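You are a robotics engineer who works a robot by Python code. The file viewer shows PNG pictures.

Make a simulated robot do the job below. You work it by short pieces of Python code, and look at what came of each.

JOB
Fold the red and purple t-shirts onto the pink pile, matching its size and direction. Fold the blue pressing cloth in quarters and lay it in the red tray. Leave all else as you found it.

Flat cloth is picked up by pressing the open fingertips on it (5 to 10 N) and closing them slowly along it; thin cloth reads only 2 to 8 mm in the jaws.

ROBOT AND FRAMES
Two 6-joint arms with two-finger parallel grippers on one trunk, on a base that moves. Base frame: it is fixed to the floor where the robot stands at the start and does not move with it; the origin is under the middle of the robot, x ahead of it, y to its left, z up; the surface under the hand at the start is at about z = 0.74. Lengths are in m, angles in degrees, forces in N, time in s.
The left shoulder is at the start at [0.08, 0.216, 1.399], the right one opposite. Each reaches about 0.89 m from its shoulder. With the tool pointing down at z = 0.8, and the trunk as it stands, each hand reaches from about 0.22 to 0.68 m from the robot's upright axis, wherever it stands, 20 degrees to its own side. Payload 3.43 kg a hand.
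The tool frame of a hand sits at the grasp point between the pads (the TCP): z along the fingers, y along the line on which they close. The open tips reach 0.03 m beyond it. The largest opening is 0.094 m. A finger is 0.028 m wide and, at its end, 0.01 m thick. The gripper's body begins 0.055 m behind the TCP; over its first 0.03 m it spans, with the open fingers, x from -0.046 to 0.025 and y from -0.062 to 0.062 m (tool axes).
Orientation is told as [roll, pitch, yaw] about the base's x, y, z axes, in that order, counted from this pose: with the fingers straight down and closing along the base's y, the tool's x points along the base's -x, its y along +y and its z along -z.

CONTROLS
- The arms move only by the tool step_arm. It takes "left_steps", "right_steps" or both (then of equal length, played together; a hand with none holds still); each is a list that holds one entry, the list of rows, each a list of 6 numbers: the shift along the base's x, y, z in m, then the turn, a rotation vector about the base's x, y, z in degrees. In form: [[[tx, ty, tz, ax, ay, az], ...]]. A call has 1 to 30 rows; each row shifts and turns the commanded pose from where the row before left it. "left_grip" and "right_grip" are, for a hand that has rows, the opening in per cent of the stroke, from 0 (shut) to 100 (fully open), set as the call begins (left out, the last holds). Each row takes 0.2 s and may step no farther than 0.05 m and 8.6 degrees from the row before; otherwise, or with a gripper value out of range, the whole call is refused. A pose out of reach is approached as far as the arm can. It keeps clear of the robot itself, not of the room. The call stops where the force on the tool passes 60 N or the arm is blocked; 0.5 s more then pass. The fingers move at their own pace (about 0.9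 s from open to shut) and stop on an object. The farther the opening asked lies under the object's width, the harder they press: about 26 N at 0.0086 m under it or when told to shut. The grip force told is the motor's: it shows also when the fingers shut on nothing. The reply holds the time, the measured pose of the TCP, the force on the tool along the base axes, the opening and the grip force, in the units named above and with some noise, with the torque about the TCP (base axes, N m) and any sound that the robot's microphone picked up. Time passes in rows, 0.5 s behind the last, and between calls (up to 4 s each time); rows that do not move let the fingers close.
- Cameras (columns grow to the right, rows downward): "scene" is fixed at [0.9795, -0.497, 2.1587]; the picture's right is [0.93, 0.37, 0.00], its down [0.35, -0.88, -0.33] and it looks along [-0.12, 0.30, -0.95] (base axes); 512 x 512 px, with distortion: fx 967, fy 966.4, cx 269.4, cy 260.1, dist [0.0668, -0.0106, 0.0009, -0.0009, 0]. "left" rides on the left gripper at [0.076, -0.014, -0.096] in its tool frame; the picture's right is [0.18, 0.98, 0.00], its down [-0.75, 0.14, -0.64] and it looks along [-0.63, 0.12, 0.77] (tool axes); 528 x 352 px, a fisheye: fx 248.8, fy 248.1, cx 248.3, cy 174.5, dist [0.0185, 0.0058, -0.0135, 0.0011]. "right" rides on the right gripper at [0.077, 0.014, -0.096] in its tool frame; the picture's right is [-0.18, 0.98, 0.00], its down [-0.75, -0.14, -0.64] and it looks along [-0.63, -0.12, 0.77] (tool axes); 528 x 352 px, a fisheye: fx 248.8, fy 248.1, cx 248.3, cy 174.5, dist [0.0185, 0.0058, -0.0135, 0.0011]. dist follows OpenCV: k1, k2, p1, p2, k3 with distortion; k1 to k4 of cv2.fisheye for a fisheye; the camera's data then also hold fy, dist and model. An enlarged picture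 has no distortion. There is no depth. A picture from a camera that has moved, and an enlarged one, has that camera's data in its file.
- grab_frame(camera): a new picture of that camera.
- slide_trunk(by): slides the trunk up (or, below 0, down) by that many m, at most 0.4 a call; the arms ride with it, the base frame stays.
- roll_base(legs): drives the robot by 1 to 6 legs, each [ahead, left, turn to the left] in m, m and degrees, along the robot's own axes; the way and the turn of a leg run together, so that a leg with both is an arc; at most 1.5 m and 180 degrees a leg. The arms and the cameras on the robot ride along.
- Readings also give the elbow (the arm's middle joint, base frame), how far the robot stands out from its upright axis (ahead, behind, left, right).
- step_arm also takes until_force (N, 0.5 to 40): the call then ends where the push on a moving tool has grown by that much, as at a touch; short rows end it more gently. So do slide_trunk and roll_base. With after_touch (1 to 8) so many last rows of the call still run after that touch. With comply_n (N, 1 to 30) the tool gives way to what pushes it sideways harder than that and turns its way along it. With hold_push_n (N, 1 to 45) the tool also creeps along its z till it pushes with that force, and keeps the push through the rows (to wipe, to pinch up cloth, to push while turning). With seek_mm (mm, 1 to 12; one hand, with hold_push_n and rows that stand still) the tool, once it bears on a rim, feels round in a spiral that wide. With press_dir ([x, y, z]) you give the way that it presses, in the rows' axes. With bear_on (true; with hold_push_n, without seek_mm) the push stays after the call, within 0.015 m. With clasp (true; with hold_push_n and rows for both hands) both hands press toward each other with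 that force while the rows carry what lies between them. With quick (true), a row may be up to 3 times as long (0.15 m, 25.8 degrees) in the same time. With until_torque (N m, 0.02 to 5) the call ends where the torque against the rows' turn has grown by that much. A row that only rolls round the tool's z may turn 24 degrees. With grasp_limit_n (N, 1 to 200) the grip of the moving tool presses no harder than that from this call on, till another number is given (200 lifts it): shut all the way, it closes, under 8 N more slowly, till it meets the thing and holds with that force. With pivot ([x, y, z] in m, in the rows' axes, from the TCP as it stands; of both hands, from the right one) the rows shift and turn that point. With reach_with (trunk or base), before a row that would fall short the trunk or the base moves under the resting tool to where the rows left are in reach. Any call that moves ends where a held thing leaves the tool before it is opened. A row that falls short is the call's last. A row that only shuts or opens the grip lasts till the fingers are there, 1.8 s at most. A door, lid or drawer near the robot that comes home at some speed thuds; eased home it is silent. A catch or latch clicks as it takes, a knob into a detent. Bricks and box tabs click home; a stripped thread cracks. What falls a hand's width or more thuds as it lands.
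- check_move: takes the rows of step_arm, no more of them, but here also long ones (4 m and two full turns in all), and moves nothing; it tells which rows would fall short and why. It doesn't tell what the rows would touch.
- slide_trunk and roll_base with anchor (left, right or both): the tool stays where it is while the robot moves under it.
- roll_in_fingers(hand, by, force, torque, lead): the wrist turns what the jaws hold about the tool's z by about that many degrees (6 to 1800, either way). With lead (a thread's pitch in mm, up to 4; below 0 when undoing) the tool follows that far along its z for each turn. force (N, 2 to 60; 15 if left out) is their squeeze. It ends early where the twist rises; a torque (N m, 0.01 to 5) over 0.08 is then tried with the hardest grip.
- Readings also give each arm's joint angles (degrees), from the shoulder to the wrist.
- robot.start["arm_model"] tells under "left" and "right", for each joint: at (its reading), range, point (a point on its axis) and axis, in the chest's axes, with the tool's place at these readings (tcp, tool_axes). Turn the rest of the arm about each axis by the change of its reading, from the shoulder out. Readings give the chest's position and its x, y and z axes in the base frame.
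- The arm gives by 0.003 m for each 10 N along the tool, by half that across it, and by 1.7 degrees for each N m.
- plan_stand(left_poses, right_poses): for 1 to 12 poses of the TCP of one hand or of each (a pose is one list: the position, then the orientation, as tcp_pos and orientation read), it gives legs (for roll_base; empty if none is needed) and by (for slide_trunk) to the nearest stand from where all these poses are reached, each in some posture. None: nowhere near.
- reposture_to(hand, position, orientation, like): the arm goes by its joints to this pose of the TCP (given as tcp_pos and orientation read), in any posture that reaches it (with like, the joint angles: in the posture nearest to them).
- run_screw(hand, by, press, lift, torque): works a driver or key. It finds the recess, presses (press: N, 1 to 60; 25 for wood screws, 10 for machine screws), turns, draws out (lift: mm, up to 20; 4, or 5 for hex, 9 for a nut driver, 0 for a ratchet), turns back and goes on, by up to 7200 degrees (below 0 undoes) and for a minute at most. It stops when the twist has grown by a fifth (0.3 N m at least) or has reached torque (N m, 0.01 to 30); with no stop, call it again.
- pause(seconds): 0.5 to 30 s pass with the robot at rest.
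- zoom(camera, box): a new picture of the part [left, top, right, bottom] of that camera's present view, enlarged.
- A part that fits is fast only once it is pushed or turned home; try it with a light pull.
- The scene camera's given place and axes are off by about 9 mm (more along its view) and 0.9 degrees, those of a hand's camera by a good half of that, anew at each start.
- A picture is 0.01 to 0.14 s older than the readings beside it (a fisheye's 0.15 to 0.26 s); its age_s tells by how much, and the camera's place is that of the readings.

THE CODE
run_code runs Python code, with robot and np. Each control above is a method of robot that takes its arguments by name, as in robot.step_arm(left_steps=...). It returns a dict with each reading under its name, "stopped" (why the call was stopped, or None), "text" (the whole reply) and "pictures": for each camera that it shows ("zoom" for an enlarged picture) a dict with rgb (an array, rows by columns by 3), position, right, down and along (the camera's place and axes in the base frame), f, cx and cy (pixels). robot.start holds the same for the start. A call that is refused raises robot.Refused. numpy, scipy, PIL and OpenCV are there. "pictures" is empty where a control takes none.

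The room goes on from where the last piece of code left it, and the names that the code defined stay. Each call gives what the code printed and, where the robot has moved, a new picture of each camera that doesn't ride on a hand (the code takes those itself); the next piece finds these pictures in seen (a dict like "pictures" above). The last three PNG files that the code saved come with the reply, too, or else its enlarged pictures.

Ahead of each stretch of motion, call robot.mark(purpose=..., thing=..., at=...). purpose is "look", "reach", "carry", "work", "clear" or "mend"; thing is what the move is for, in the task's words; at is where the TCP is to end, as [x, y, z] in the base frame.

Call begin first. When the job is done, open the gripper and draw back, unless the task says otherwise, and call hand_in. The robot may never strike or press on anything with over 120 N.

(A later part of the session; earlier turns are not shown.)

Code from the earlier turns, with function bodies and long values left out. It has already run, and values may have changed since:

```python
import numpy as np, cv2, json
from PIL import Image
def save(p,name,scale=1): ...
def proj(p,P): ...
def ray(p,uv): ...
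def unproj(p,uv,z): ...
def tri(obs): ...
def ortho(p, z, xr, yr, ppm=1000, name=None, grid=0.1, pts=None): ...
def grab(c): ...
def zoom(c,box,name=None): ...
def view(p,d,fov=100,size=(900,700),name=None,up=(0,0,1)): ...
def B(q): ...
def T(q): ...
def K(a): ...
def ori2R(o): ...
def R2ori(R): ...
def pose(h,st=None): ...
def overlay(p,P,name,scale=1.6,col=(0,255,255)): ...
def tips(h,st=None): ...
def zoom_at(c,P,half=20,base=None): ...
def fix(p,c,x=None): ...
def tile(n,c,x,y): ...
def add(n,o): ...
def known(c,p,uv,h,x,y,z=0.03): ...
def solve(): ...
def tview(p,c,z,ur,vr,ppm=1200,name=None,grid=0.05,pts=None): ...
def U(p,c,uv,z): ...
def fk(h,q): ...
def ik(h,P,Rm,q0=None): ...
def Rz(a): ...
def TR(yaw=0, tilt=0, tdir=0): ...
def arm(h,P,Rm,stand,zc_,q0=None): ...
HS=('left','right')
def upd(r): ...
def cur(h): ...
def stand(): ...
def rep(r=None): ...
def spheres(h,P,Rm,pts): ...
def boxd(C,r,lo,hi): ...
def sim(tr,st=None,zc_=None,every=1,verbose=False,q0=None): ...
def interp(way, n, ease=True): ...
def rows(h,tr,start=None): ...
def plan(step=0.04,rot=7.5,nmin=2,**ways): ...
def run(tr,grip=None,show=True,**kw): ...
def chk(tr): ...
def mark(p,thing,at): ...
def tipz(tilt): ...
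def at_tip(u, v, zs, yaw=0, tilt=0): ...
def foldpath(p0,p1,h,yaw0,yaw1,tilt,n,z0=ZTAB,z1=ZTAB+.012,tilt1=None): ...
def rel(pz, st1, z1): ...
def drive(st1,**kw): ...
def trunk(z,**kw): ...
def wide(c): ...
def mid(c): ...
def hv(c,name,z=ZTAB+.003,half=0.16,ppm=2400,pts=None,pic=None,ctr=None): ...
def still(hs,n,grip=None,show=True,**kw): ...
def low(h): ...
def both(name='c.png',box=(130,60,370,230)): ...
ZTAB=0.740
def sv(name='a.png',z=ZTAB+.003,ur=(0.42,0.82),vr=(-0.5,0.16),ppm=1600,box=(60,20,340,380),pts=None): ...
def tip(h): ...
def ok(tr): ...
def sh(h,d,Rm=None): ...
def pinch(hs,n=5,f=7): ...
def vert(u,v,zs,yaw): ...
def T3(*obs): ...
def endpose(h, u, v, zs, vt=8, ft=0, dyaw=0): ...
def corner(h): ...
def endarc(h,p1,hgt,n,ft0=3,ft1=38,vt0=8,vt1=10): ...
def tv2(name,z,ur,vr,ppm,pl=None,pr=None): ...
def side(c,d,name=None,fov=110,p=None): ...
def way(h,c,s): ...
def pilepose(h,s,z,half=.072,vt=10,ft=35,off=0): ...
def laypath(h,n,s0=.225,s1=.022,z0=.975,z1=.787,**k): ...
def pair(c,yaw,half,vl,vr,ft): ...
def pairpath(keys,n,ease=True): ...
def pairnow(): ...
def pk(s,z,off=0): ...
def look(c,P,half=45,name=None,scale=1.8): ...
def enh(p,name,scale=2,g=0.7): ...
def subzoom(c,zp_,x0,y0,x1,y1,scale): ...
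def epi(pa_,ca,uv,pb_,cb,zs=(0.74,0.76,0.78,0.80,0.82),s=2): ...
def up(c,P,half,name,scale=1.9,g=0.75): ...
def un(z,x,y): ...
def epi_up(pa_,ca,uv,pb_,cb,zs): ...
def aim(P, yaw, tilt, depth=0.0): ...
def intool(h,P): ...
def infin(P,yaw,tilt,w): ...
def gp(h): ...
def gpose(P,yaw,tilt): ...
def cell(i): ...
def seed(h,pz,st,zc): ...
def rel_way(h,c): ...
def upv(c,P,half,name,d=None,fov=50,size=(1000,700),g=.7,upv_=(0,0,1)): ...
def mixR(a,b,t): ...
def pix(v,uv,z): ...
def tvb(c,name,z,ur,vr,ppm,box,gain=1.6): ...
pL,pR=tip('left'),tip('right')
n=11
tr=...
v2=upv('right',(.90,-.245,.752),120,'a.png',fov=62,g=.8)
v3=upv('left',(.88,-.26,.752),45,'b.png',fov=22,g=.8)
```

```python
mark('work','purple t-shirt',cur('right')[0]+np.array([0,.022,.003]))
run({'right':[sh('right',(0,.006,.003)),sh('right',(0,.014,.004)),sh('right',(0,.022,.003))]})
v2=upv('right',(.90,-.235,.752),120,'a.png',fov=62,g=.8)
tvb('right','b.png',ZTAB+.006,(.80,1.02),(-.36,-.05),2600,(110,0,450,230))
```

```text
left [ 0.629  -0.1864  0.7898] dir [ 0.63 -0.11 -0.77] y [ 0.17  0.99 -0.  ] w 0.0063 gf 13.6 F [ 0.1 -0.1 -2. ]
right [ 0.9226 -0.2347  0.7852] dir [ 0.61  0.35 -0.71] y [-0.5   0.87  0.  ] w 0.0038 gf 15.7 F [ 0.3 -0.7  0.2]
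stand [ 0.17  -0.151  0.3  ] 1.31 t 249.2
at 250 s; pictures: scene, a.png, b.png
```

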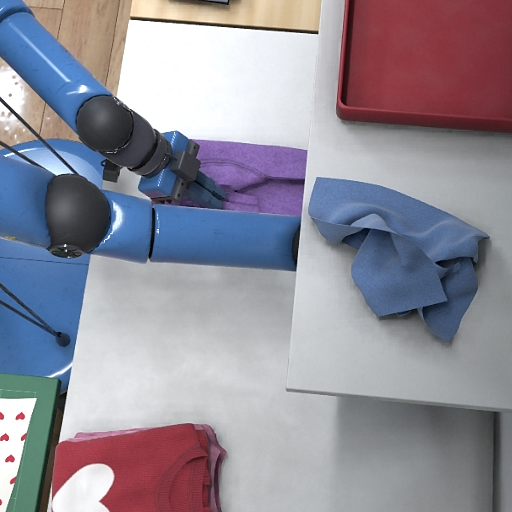

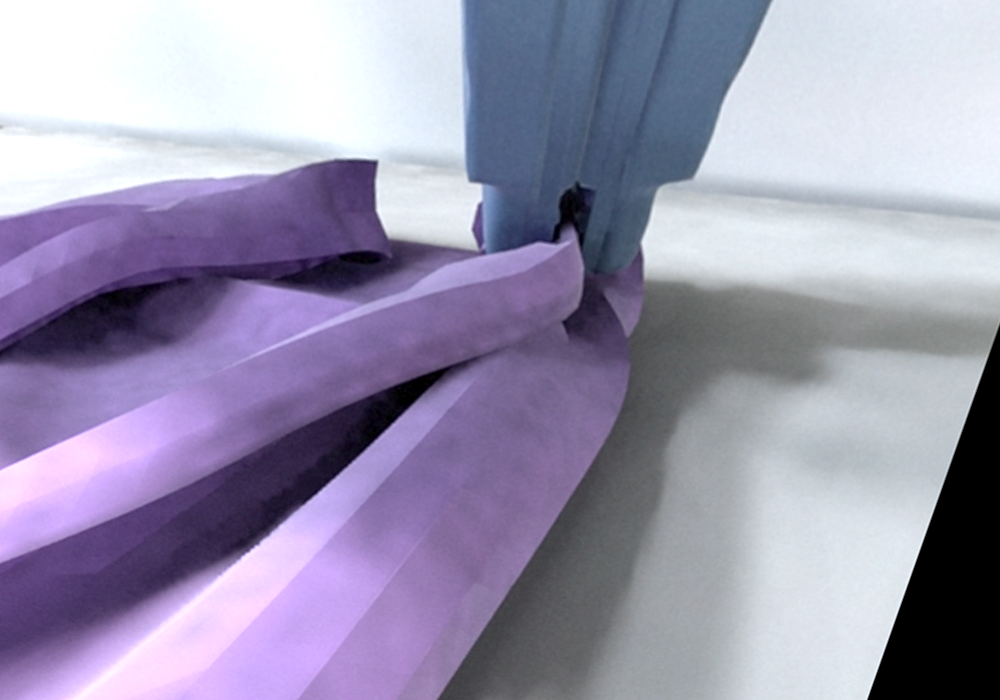

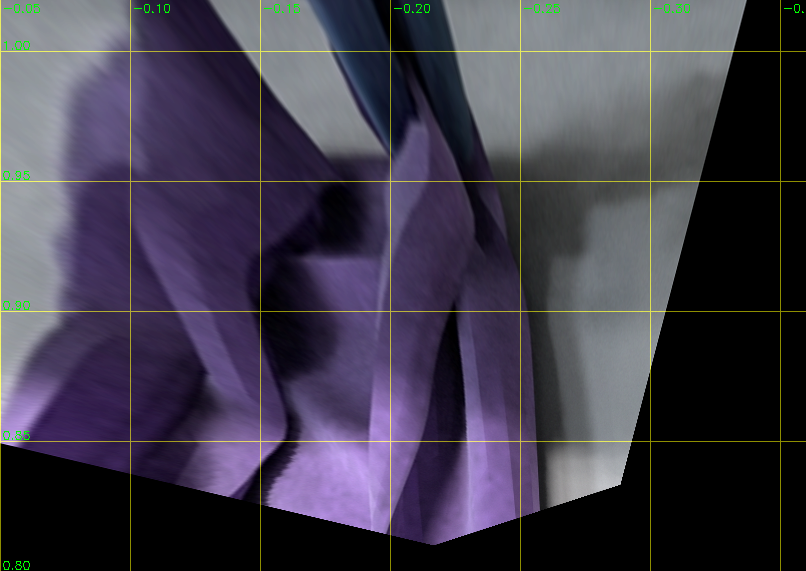

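```python
mark('mend','purple t-shirt',cur('right')[0]+np.array([0,-.03,.002]))
run({'right':[sh('right',(0,-.008,.003)),sh('right',(0,-.02,.004)),sh('right',(0,-.03,.002))]},show=False)
v2=upv('right',(.90,-.25,.752),120,'a.png',fov=62,g=.8)
tr=plan(step=.02,right=[sh('right',(-.002,.025,-.003)),sh('right',(-.004,.055,-.004)),sh('right',(-.006,.072,.010)),at_tip(.89,-.20,ZTAB+.07,25,44),at_tip(.84,-.24,ZTAB+.085,20,42)],
        left=[sh('left',(0,.020,.002)),sh('left',(0,.04,.004)),sh('left',(-.002,.055,.02)),at_tip(.61,-.11,ZTAB+.075,-25,36),at_tip(.58,-.08,ZTAB+.085,-40,30)])
if ok(tr):
    mark('clear','purple t-shirt',tr['right'][-1][0])
    still(HS,2,grip=30,show=False); run(tr)
    sv('b.png',ur=(.46,.80),vr=(-.42,.10),ppm=1900,box=(90,50,330,350))
    upv('right',(.88,-.2,.745),150,'c.png',fov=85)
```

```text
15 rows 0.019 4.1 {'err': 0.0, 'shelf': 0.012, 'table': 0.035, 'arms': 0.102, 'lim': 21.623} every row is in reach
left [ 0.5771 -0.0779  0.8583] dir [ 0.38 -0.32 -0.87] y [ 0.64  0.77 -0.  ] w 0.0283 gf 0.0 F [ 0.2 -0.4 -0.4]
right [ 0.8303 -0.2429  0.8555] dir [ 0.63  0.23 -0.74] y [-0.34  0.94 -0.  ] w 0.0277 gf 0.0 F [-0.1 -0.3  0. ]
stand [ 0.17  -0.152  0.3  ] 1.31 t 256.0
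at 256 s; pictures: scene, a.png, b.png, c.png
```

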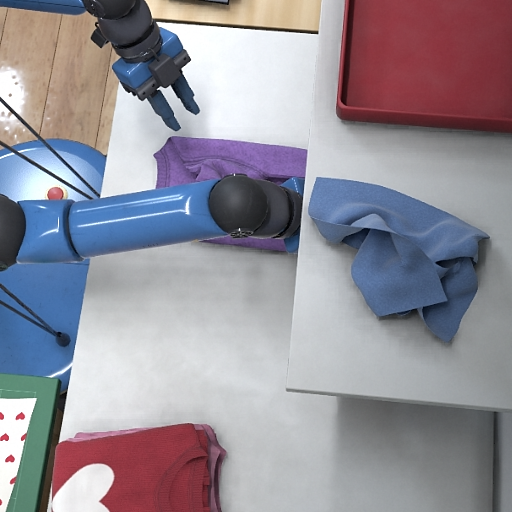

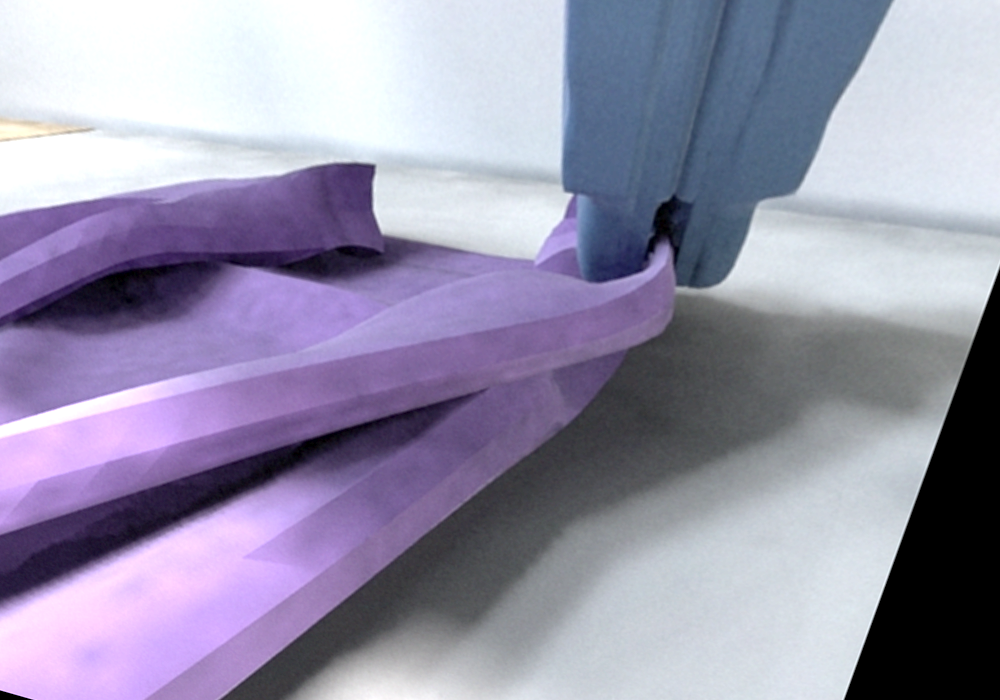

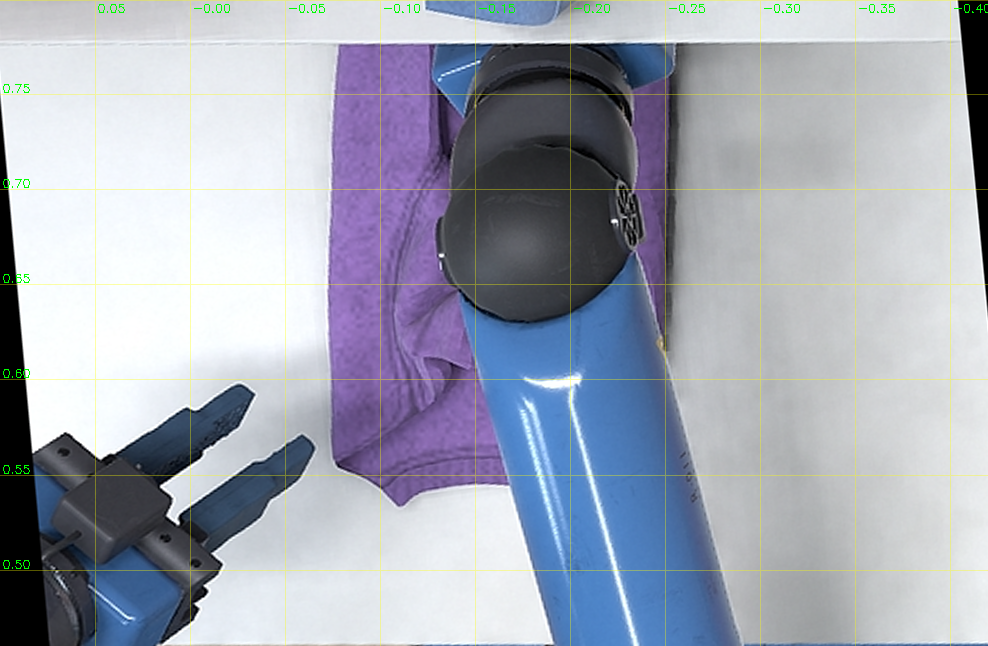

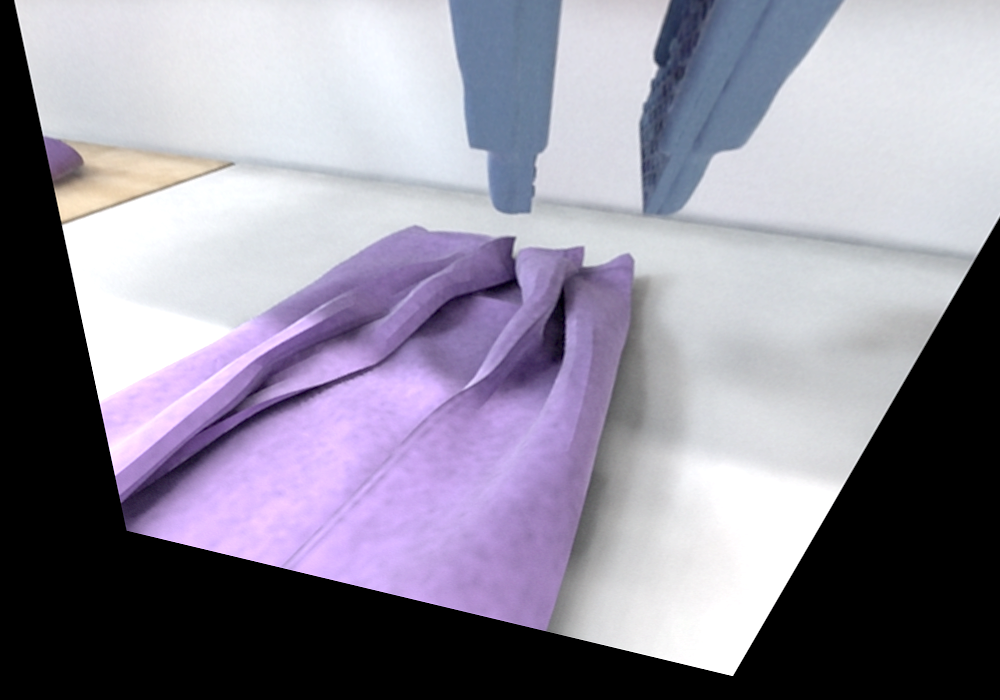

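```python
zr=tvb('right','a.png',ZTAB+.008,(.76,1.02),(-.32,-.04),2800,(140,0,450,200),1.3)
v5=upv('left',(.72,-.18,.75),120,'b.png',fov=70,g=.85)
v6=upv('right',(.93,-.19,.75),70,'c.png',fov=40,g=.8)
print(T(v5['position']),T(v6['position']))
```

```text
[ 0.48684513 -0.01432327  0.89705373] [ 0.70537053 -0.27018858  0.87314543]
at 256 s; pictures: a.png, b.png, c.png
```

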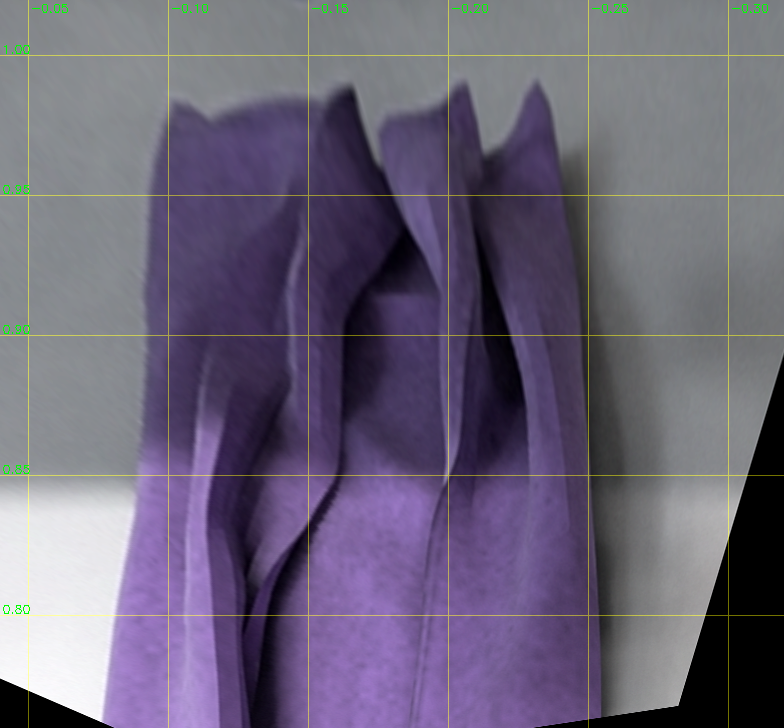

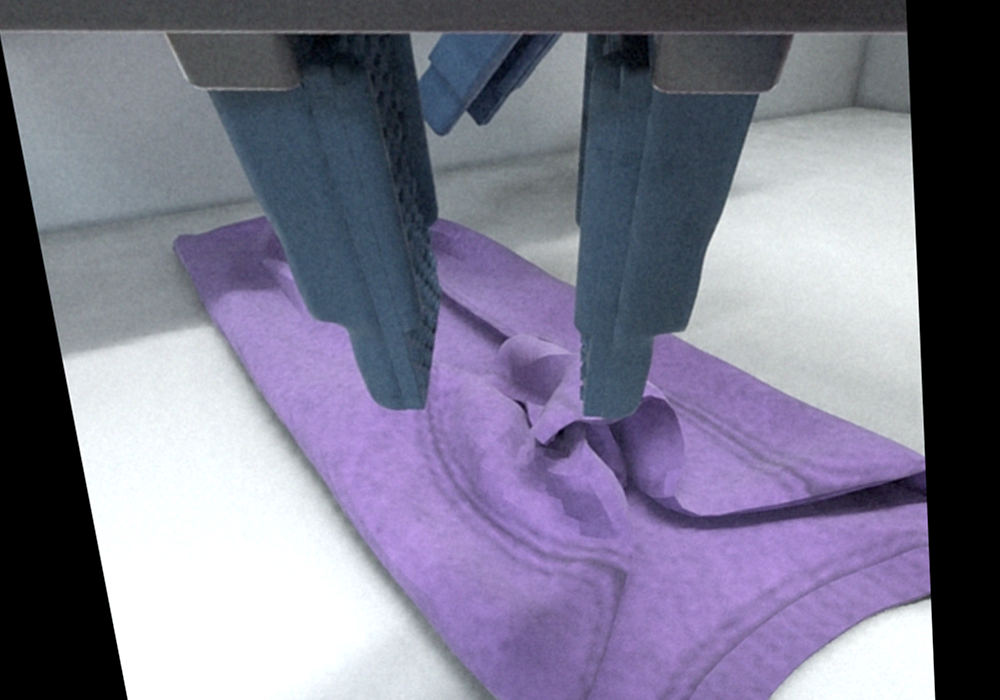

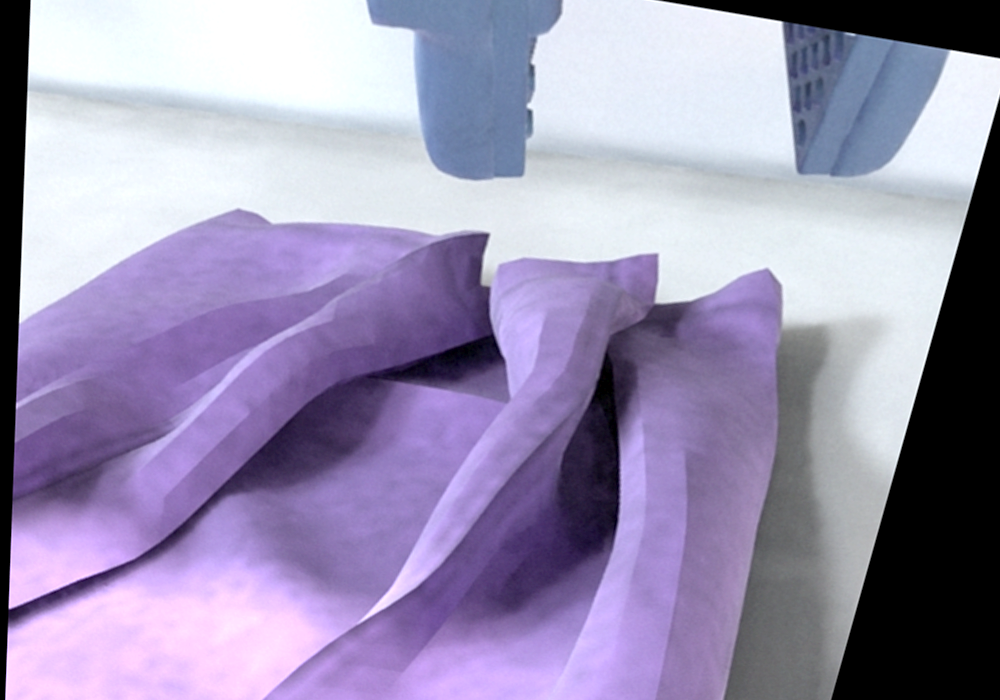

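```python
hL=endpose('left',.565,-.085,ZTAB+.05,12,3); hR=endpose('right',.56,-.245,ZTAB+.05,12,3)
cR=cur('right')
tr=plan(step=.04,left=[hL],right=[(np.array([.70,-.27,.86]),mixR(cR[1],hR[1],.4)),hR])
if ok(tr):
    mark('reach','purple t-shirt',hL[0]); run(tr,grip=38)
    sv('a.png',ur=(.46,.80),vr=(-.34,.0),ppm=2600,box=(110,110,320,290))
    tv2('b.png',ZTAB+.006,(0.48,.80),(-0.30,-0.04),2400)
    Image.fromarray(np.vstack([side('left',(.6,-1,-.8))['rgb'],side('right',(.6,1,-.8))['rgb']])).save('c.png')
```

```text
14 rows 0.024 7.4 {'err': 0.0, 'shelf': 0.043, 'table': 0.116, 'arms': 0.054, 'lim': 11.091} every row is in reach
left [ 0.5633 -0.0916  0.8221] dir [ 0.05 -0.21 -0.98] y [ 1.   -0.    0.06] w 0.0355 gf 0.0 F [ 0.  -1.  -0.6]
right [ 0.5582 -0.2389  0.8226] dir [ 0.05  0.2  -0.98] y [-1.   -0.   -0.05] w 0.0357 gf 0.0 F [ 0.  -0.2  1.7]
stand [ 0.17  -0.152  0.3  ] 1.31 t 259.4
at 259 s; pictures: scene, a.png, b.png, c.png
```

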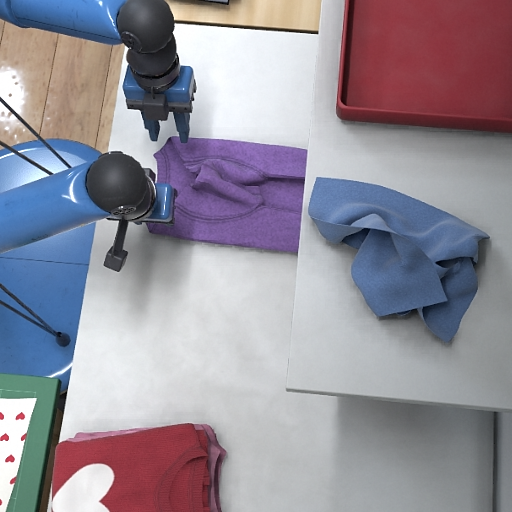

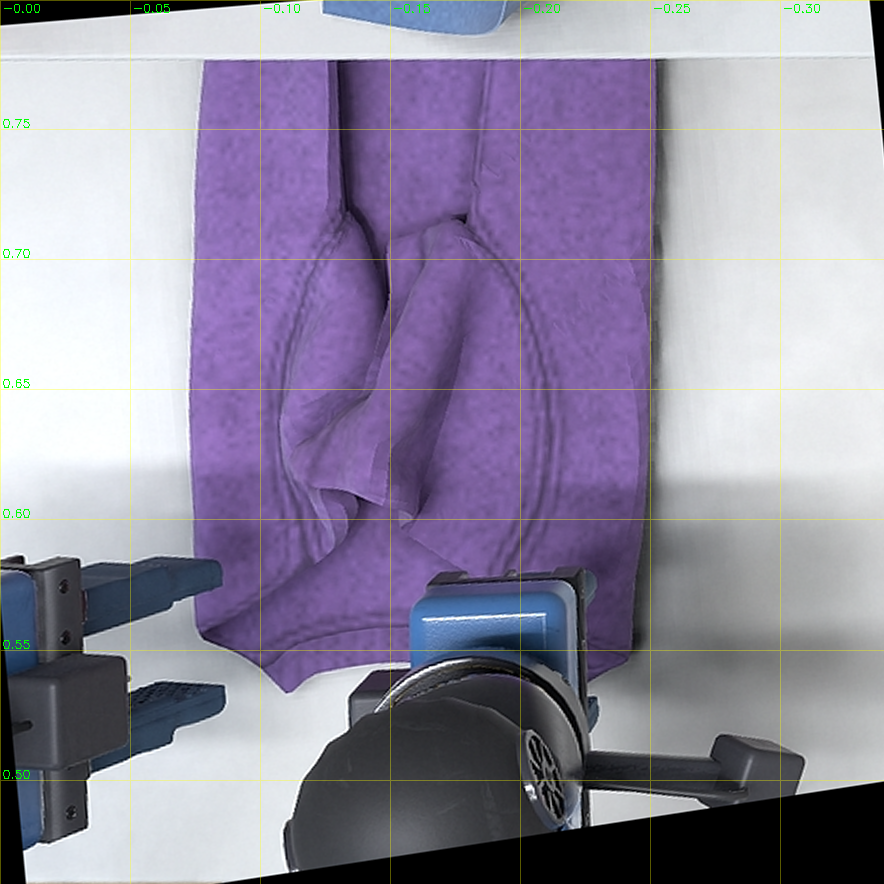

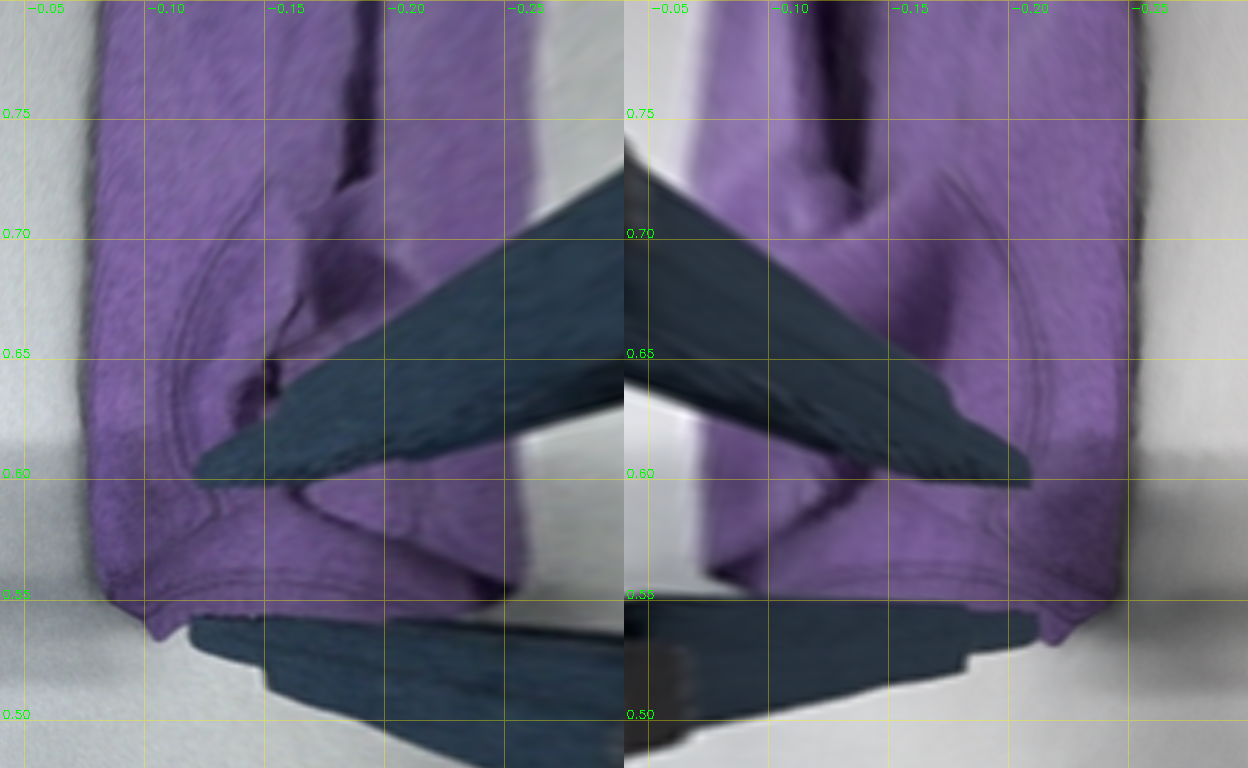

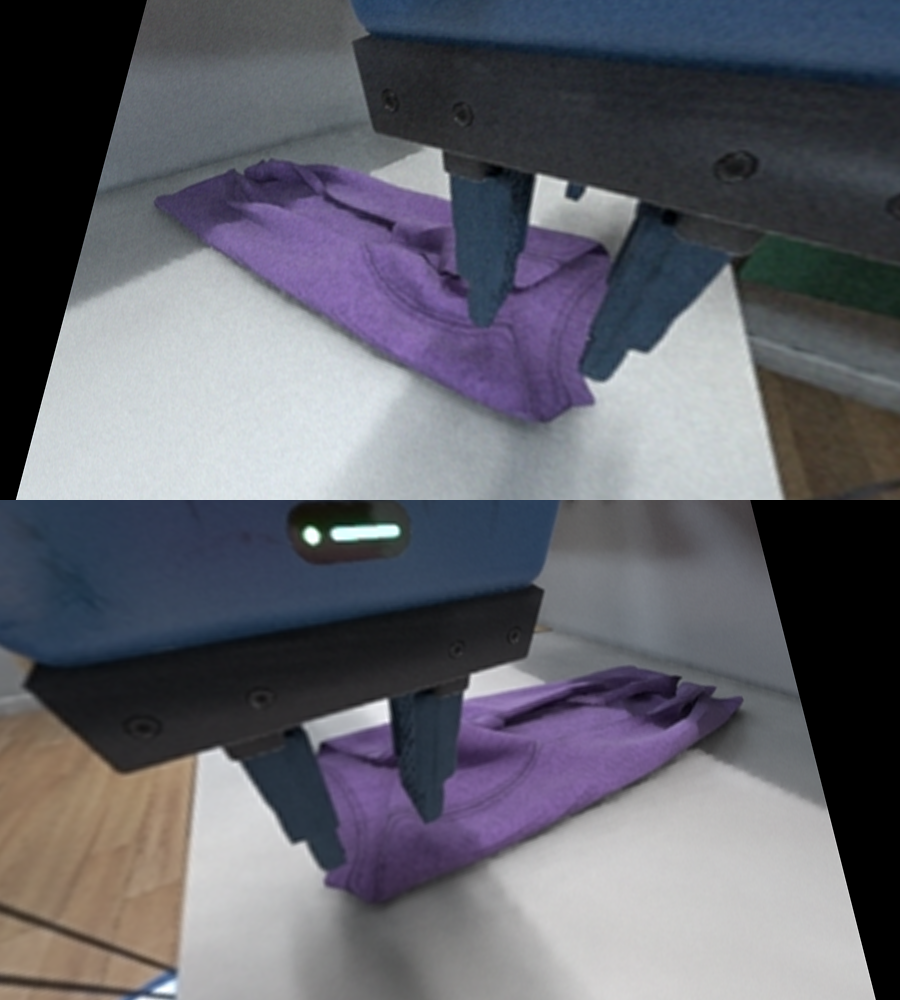

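```python
gL=endpose('left',.561,-.085,ZTAB+.010,10,3); gR=endpose('right',.557,-.238,ZTAB+.010,10,3)
tr=plan(step=.015,left=[gL],right=[gR])
if ok(tr):
    run(tr,show=False); pinch(HS,6); both(box=(110,30,400,250))
    sv('a.png',ur=(.46,.80),vr=(-.34,.0),ppm=2600,box=(110,110,320,290))
```

```text
4 rows 0.012 0.6 {'err': 0.0, 'shelf': 0.179, 'table': 0.089, 'arms': 0.037, 'lim': 12.331} every row is in reach
low [np.float64(0.7411), np.float64(0.7423)] [7.2, 5.4]
left [ 0.5599 -0.0933  0.7749] dir [ 0.05 -0.17 -0.98] y [ 1.   -0.    0.05] w 0.0032 gf 26.0 F [-0.7 -1.2  6.6]
right [ 0.5552 -0.2292  0.7754] dir [ 0.06  0.17 -0.98] y [-1.   -0.   -0.06] w 0.008 gf 4.7 F [1.3 0.8 7.1]
stand [ 0.169 -0.151  0.3  ] 1.31 t 267.8
at 268 s; pictures: scene, c.png, a.png
```

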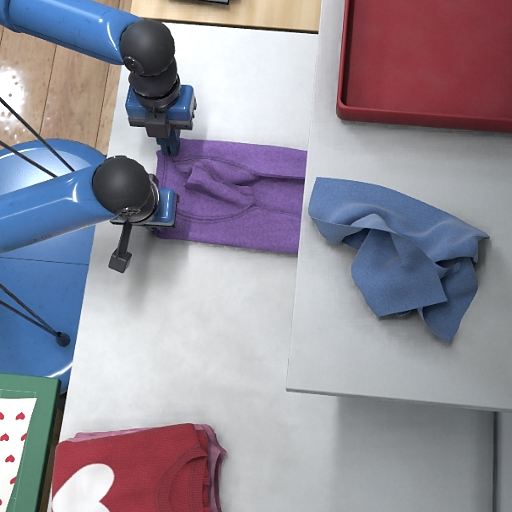

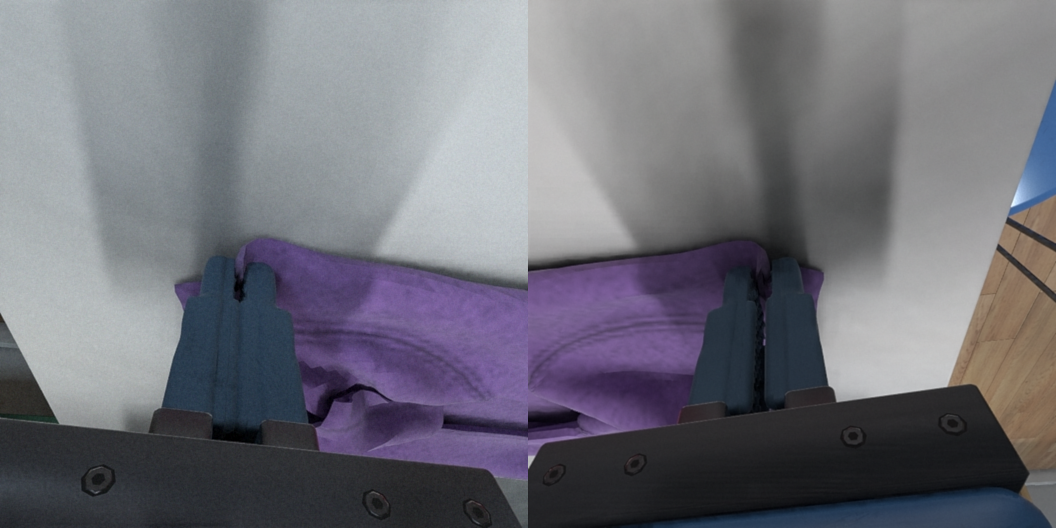

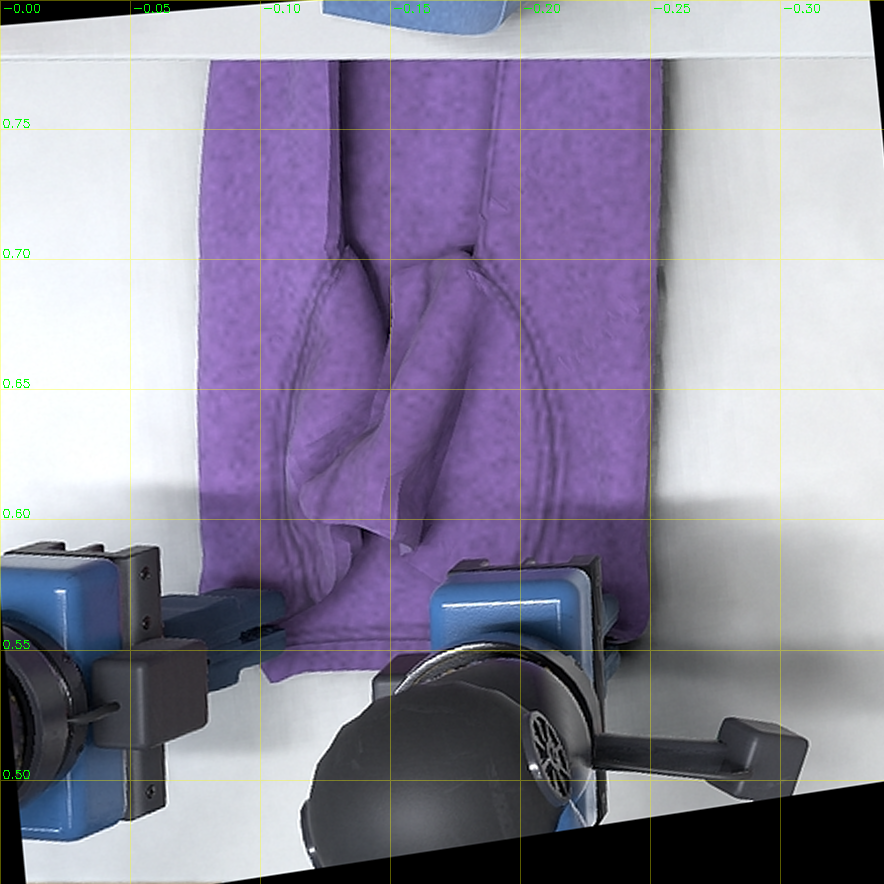

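```python
tr={'left':endarc('left',(.932,-.093,.771),.128,20,ft0=3,ft1=44,vt0=10),'right':endarc('right',(.930,-.246,.771),.128,20,ft0=3,ft1=44,vt0=10)}
sim(tr,every=3,verbose=True)
if ok(tr):
    mark('work','purple t-shirt',tr['left'][-1][0]); run(tr,grip=0)
    sv('a.png',ur=(.60,.80),vr=(-.34,.0),ppm=2600,box=(110,110,320,290))
    tv2('b.png',ZTAB+.015,(0.68,1.02),(-0.30,-0.04),2200)
    Image.fromarray(np.vstack([side('left',(0,-1,-.8))['rgb'],side('right',(0,1,-.8))['rgb']])).save('c.png')
```

```text
0 l q[-23  -7 112   6 -95 -66] e0.000 sh0.200 tb0.098 r q[-20  -9 114   7 -95 -69] e0.000 sh0.205 tb0.099 arms 0.036
3 l q[-25  -8 121   1 -90 -67] e0.000 sh0.183 tb0.139 r q[-21 -10 124   2 -90 -70] e0.000 sh0.187 tb0.140 arms 0.036
6 l q[-24  -4 121  -4 -81 -70] e0.000 sh0.133 tb0.162 r q[-19  -7 124  -1 -81 -74] e0.000 sh0.137 tb0.162 arms 0.036
9 l q[-21   3 112  -5 -71 -74] e0.000 sh0.069 tb0.165 r q[-16   1 115  -2 -71 -78] e0.000 sh0.071 tb0.165 arms 0.036
12 l q[-17  15  95  -2 -65 -77] e0.000 sh0.016 tb0.157 r q[-13  13  98   1 -66 -81] e0.000 sh0.017 tb0.157 arms 0.037
15 l q[-15  25  75  -1 -55 -79] e0.000 sh0.006 tb0.123 r q[-11  22  78   3 -56 -84] e0.000 sh0.007 tb0.123 arms 0.037
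18 l q[-14  32  53   0 -40 -80] e0.000 sh0.035 tb0.071 r q[-10  29  58   4 -42 -86] e0.000 sh0.035 tb0.071 arms 0.037
19 l q[-14  34  47   0 -35 -80] e0.000 sh0.054 tb0.051 r q[-10  31  52   5 -38 -86] e0.000 sh0.054 tb0.051 arms 0.037
20 rows 0.029 4.5 {'err': 0.0, 'shelf': 0.006, 'table': 0.051, 'arms': 0.036, 'lim': 20.083} every row is in reach
at 268 s; pictures: scene
```

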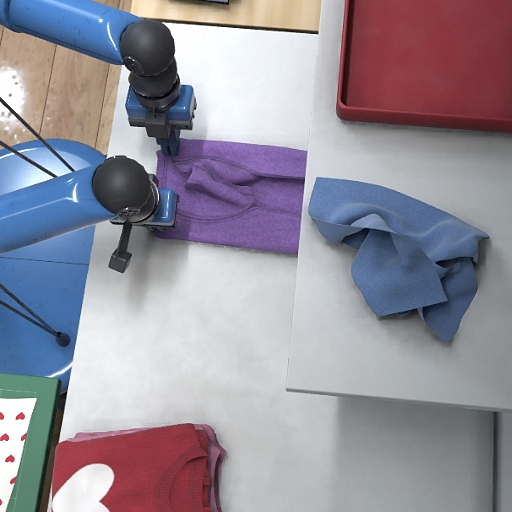

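```python
tr={'left':endarc('left',(.932,-.093,.772),.128,20,ft0=3,ft1=52,vt0=10),'right':endarc('right',(.930,-.246,.772),.128,20,ft0=3,ft1=52,vt0=10)}
if ok(tr):
    mark('work','purple t-shirt',tr['left'][-1][0]); run(tr,grip=0)
    sv('a.png',ur=(.60,.80),vr=(-.34,.0),ppm=2600,box=(110,110,320,290))
    tv2('b.png',ZTAB+.015,(0.68,1.02),(-0.30,-0.04),2200)
    Image.fromarray(np.vstack([side('left',(0,-1,-.8))['rgb'],side('right',(0,1,-.8))['rgb']])).save('c.png')
```

```text
20 rows 0.029 5.4 {'err': 0.0, 'shelf': 0.032, 'table': 0.036, 'arms': 0.036, 'lim': 21.044} every row is in reach
left [ 0.9063 -0.1008  0.788 ] dir [ 0.77 -0.18 -0.61] y [0.62 0.   0.78] w 0.0029 gf 25.6 F [-0.5  0.1  0. ]
right [ 0.9052 -0.2388  0.7896] dir [ 0.77  0.18 -0.61] y [-0.62  0.   -0.78] w 0.0034 gf 26.1 F [0.2 0.9 3.1]
stand [ 0.17  -0.152  0.3  ] 1.31 t 272.3
at 272 s; pictures: scene, a.png, b.png, c.png
```

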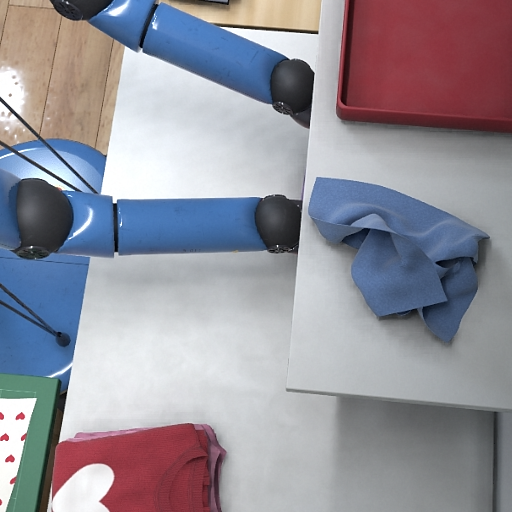

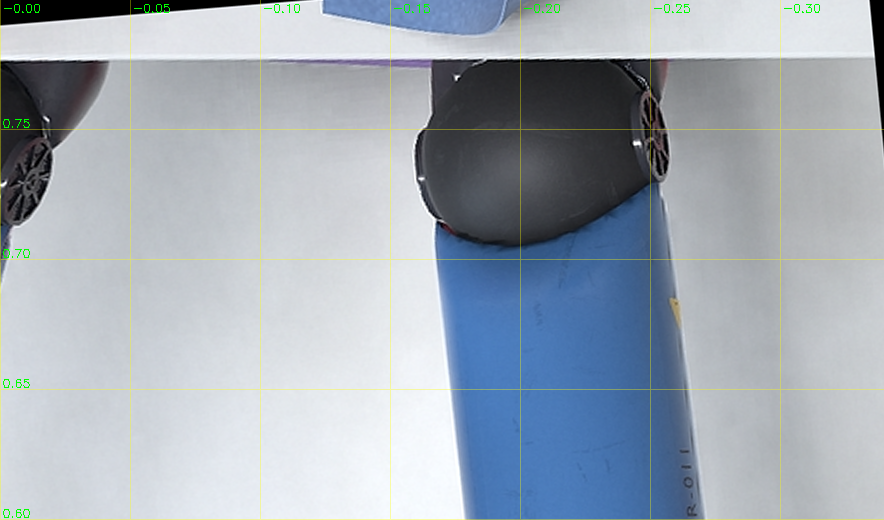

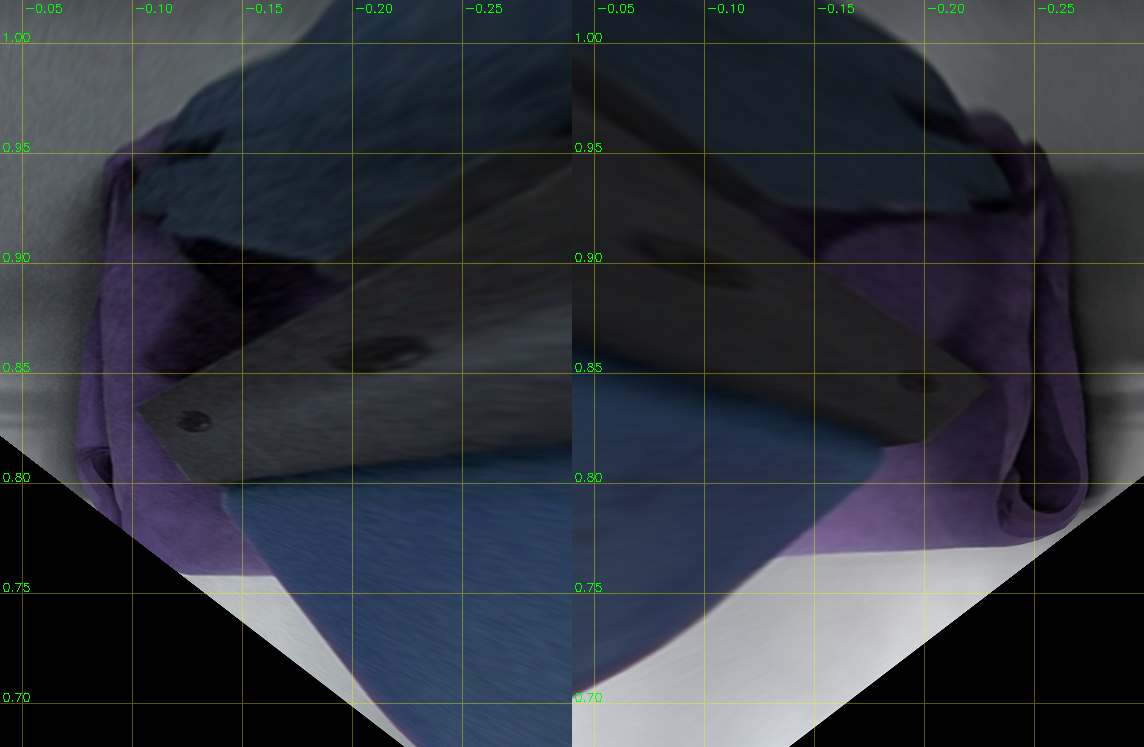

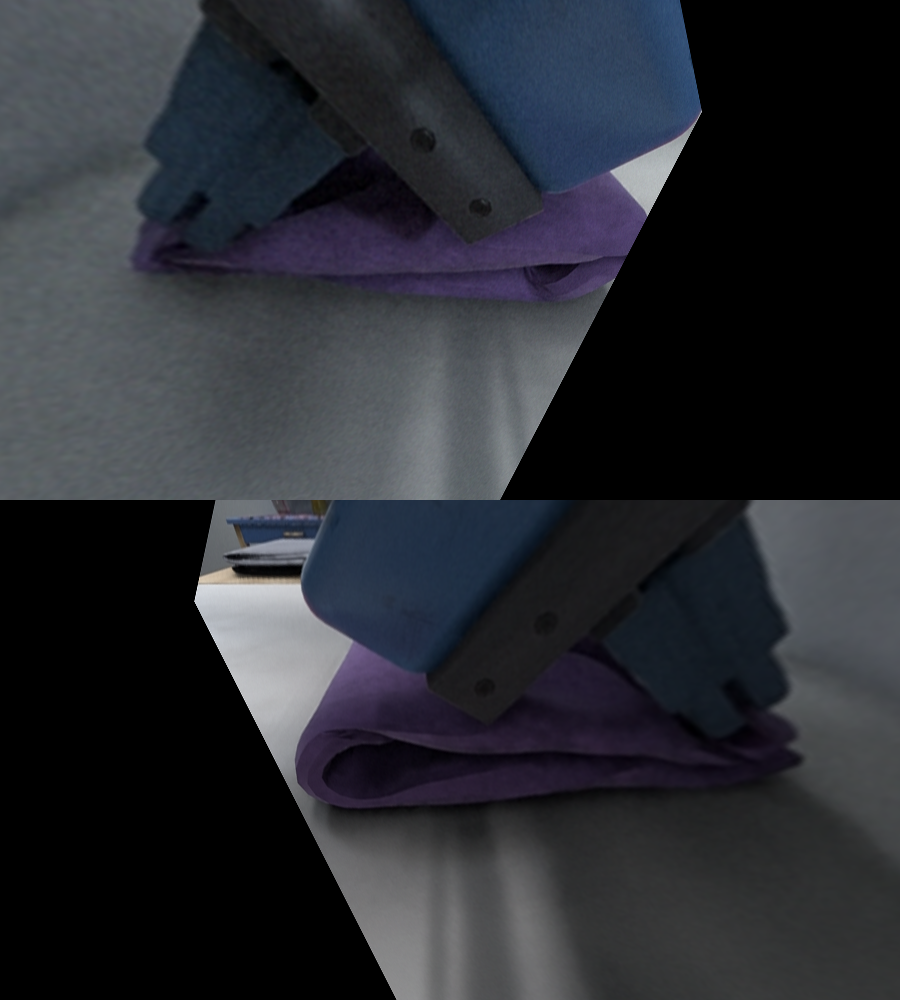

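```python
cl,cr=corner('left'),corner('right'); print(cl,cr)
def w1(h,c): return [endpose(h,c[0]+d,c[1],c[2]+z,10,52) for d,z in[(.003,.003),(.010,.008),(.021,.011),(.034,.012),(.047,.012),(.058,.014),(.064,.024),(.060,.042)]]
tr={'left':w1('left',cl),'right':w1('right',cr)}
if ok(tr):
    mark('clear','purple t-shirt',tr['left'][-1][0]); run(tr,grip=30,show=False)
    def w2(h,c,s): return [endpose(h,.93,c[1],.828,10,54),endpose(h,.84,c[1]+.002*s,.83,11,46),endpose(h,.785,c[1]+.002*s,.812,12,27)]
    tr=plan(step=.03,left=w2('left',cl,1),right=w2('right',cr,-1))
    if ok(tr):
        mark('reach','purple t-shirt',tr['left'][-1][0]); run(tr,grip=56)
        tv2('b.png',ZTAB+.02,(0.70,1.04),(-0.30,-0.04),2200)
        Image.fromarray(np.vstack([side('left',(.5,-1,-.8))['rgb'],side('right',(.5,1,-.8))['rgb']])).save('c.png')
```

```text
[ 0.93126902 -0.09291756  0.76816166] [ 0.93014623 -0.24676001  0.76965995]
8 rows 0.018 0.7 {'err': 0.005, 'shelf': 0.027, 'table': 0.035, 'arms': 0.038, 'lim': 10.488} left hand would fall short: row 6 (row 6: the arm is stretched; short by 0.005 m and 0.0 degrees; another posture of the arm reaches the last pose; with reach_with the robot looks for a place from which the rows are in reach)
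at 272 s; pictures: scene
```

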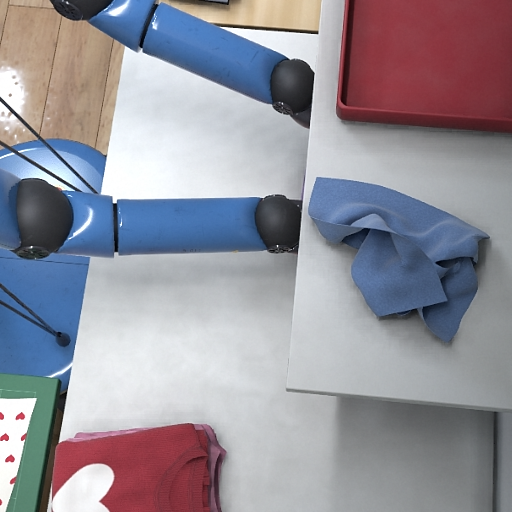

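```python
def w1(h,c): return [endpose(h,c[0]+d,c[1],c[2]+z,9,ft) for d,z,ft in[(.003,.004,51),(.010,.009,50),(.021,.012,49),(.033,.013,48),(.045,.014,47),(.054,.017,47),(.058,.027,48),(.054,.044,50)]]
tr={'left':w1('left',cl),'right':w1('right',cr)}
if ok(tr):
    mark('clear','purple t-shirt',tr['left'][-1][0]); run(tr,grip=30,show=False)
    def w2(h,c,s): return [endpose(h,.93,c[1],.825,10,53),endpose(h,.84,c[1]+.002*s,.83,11,46),endpose(h,.785,c[1]+.002*s,.812,12,27)]
    tr=plan(step=.03,left=w2('left',cl,1),right=w2('right',cr,-1))
    if ok(tr):
        mark('reach','purple t-shirt',tr['left'][-1][0]); run(tr)
        tv2('b.png',ZTAB+.02,(0.70,1.04),(-0.30,-0.04),2200)
        Image.fromarray(np.vstack([side('left',(.5,-1,-.8))['rgb'],side('right',(.5,1,-.8))['rgb']])).save('c.png')
```

```text
8 rows 0.017 2.0 {'err': 0.002, 'shelf': 0.019, 'table': 0.038, 'arms': 0.033, 'lim': 10.488} every row is in reach
10 rows 0.028 6.4 {'err': 0.0, 'shelf': 0.027, 'table': 0.083, 'arms': 0.033, 'lim': 37.475} every row is in reach
left [ 0.7704 -0.0985  0.8401] dir [ 0.45 -0.2  -0.87] y [0.89 0.   0.46] w 0.0279 gf 0.0 F [ 0.7  0.1 -1.5]
right [ 0.7704 -0.2424  0.8398] dir [ 0.45  0.21 -0.87] y [-0.89 -0.   -0.46] w 0.0283 gf 0.0 F [0.2 0.3 1.2]
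stand [ 0.17  -0.152  0.3  ] 1.31 t 277.0
at 277 s; pictures: scene, b.png, c.png
```

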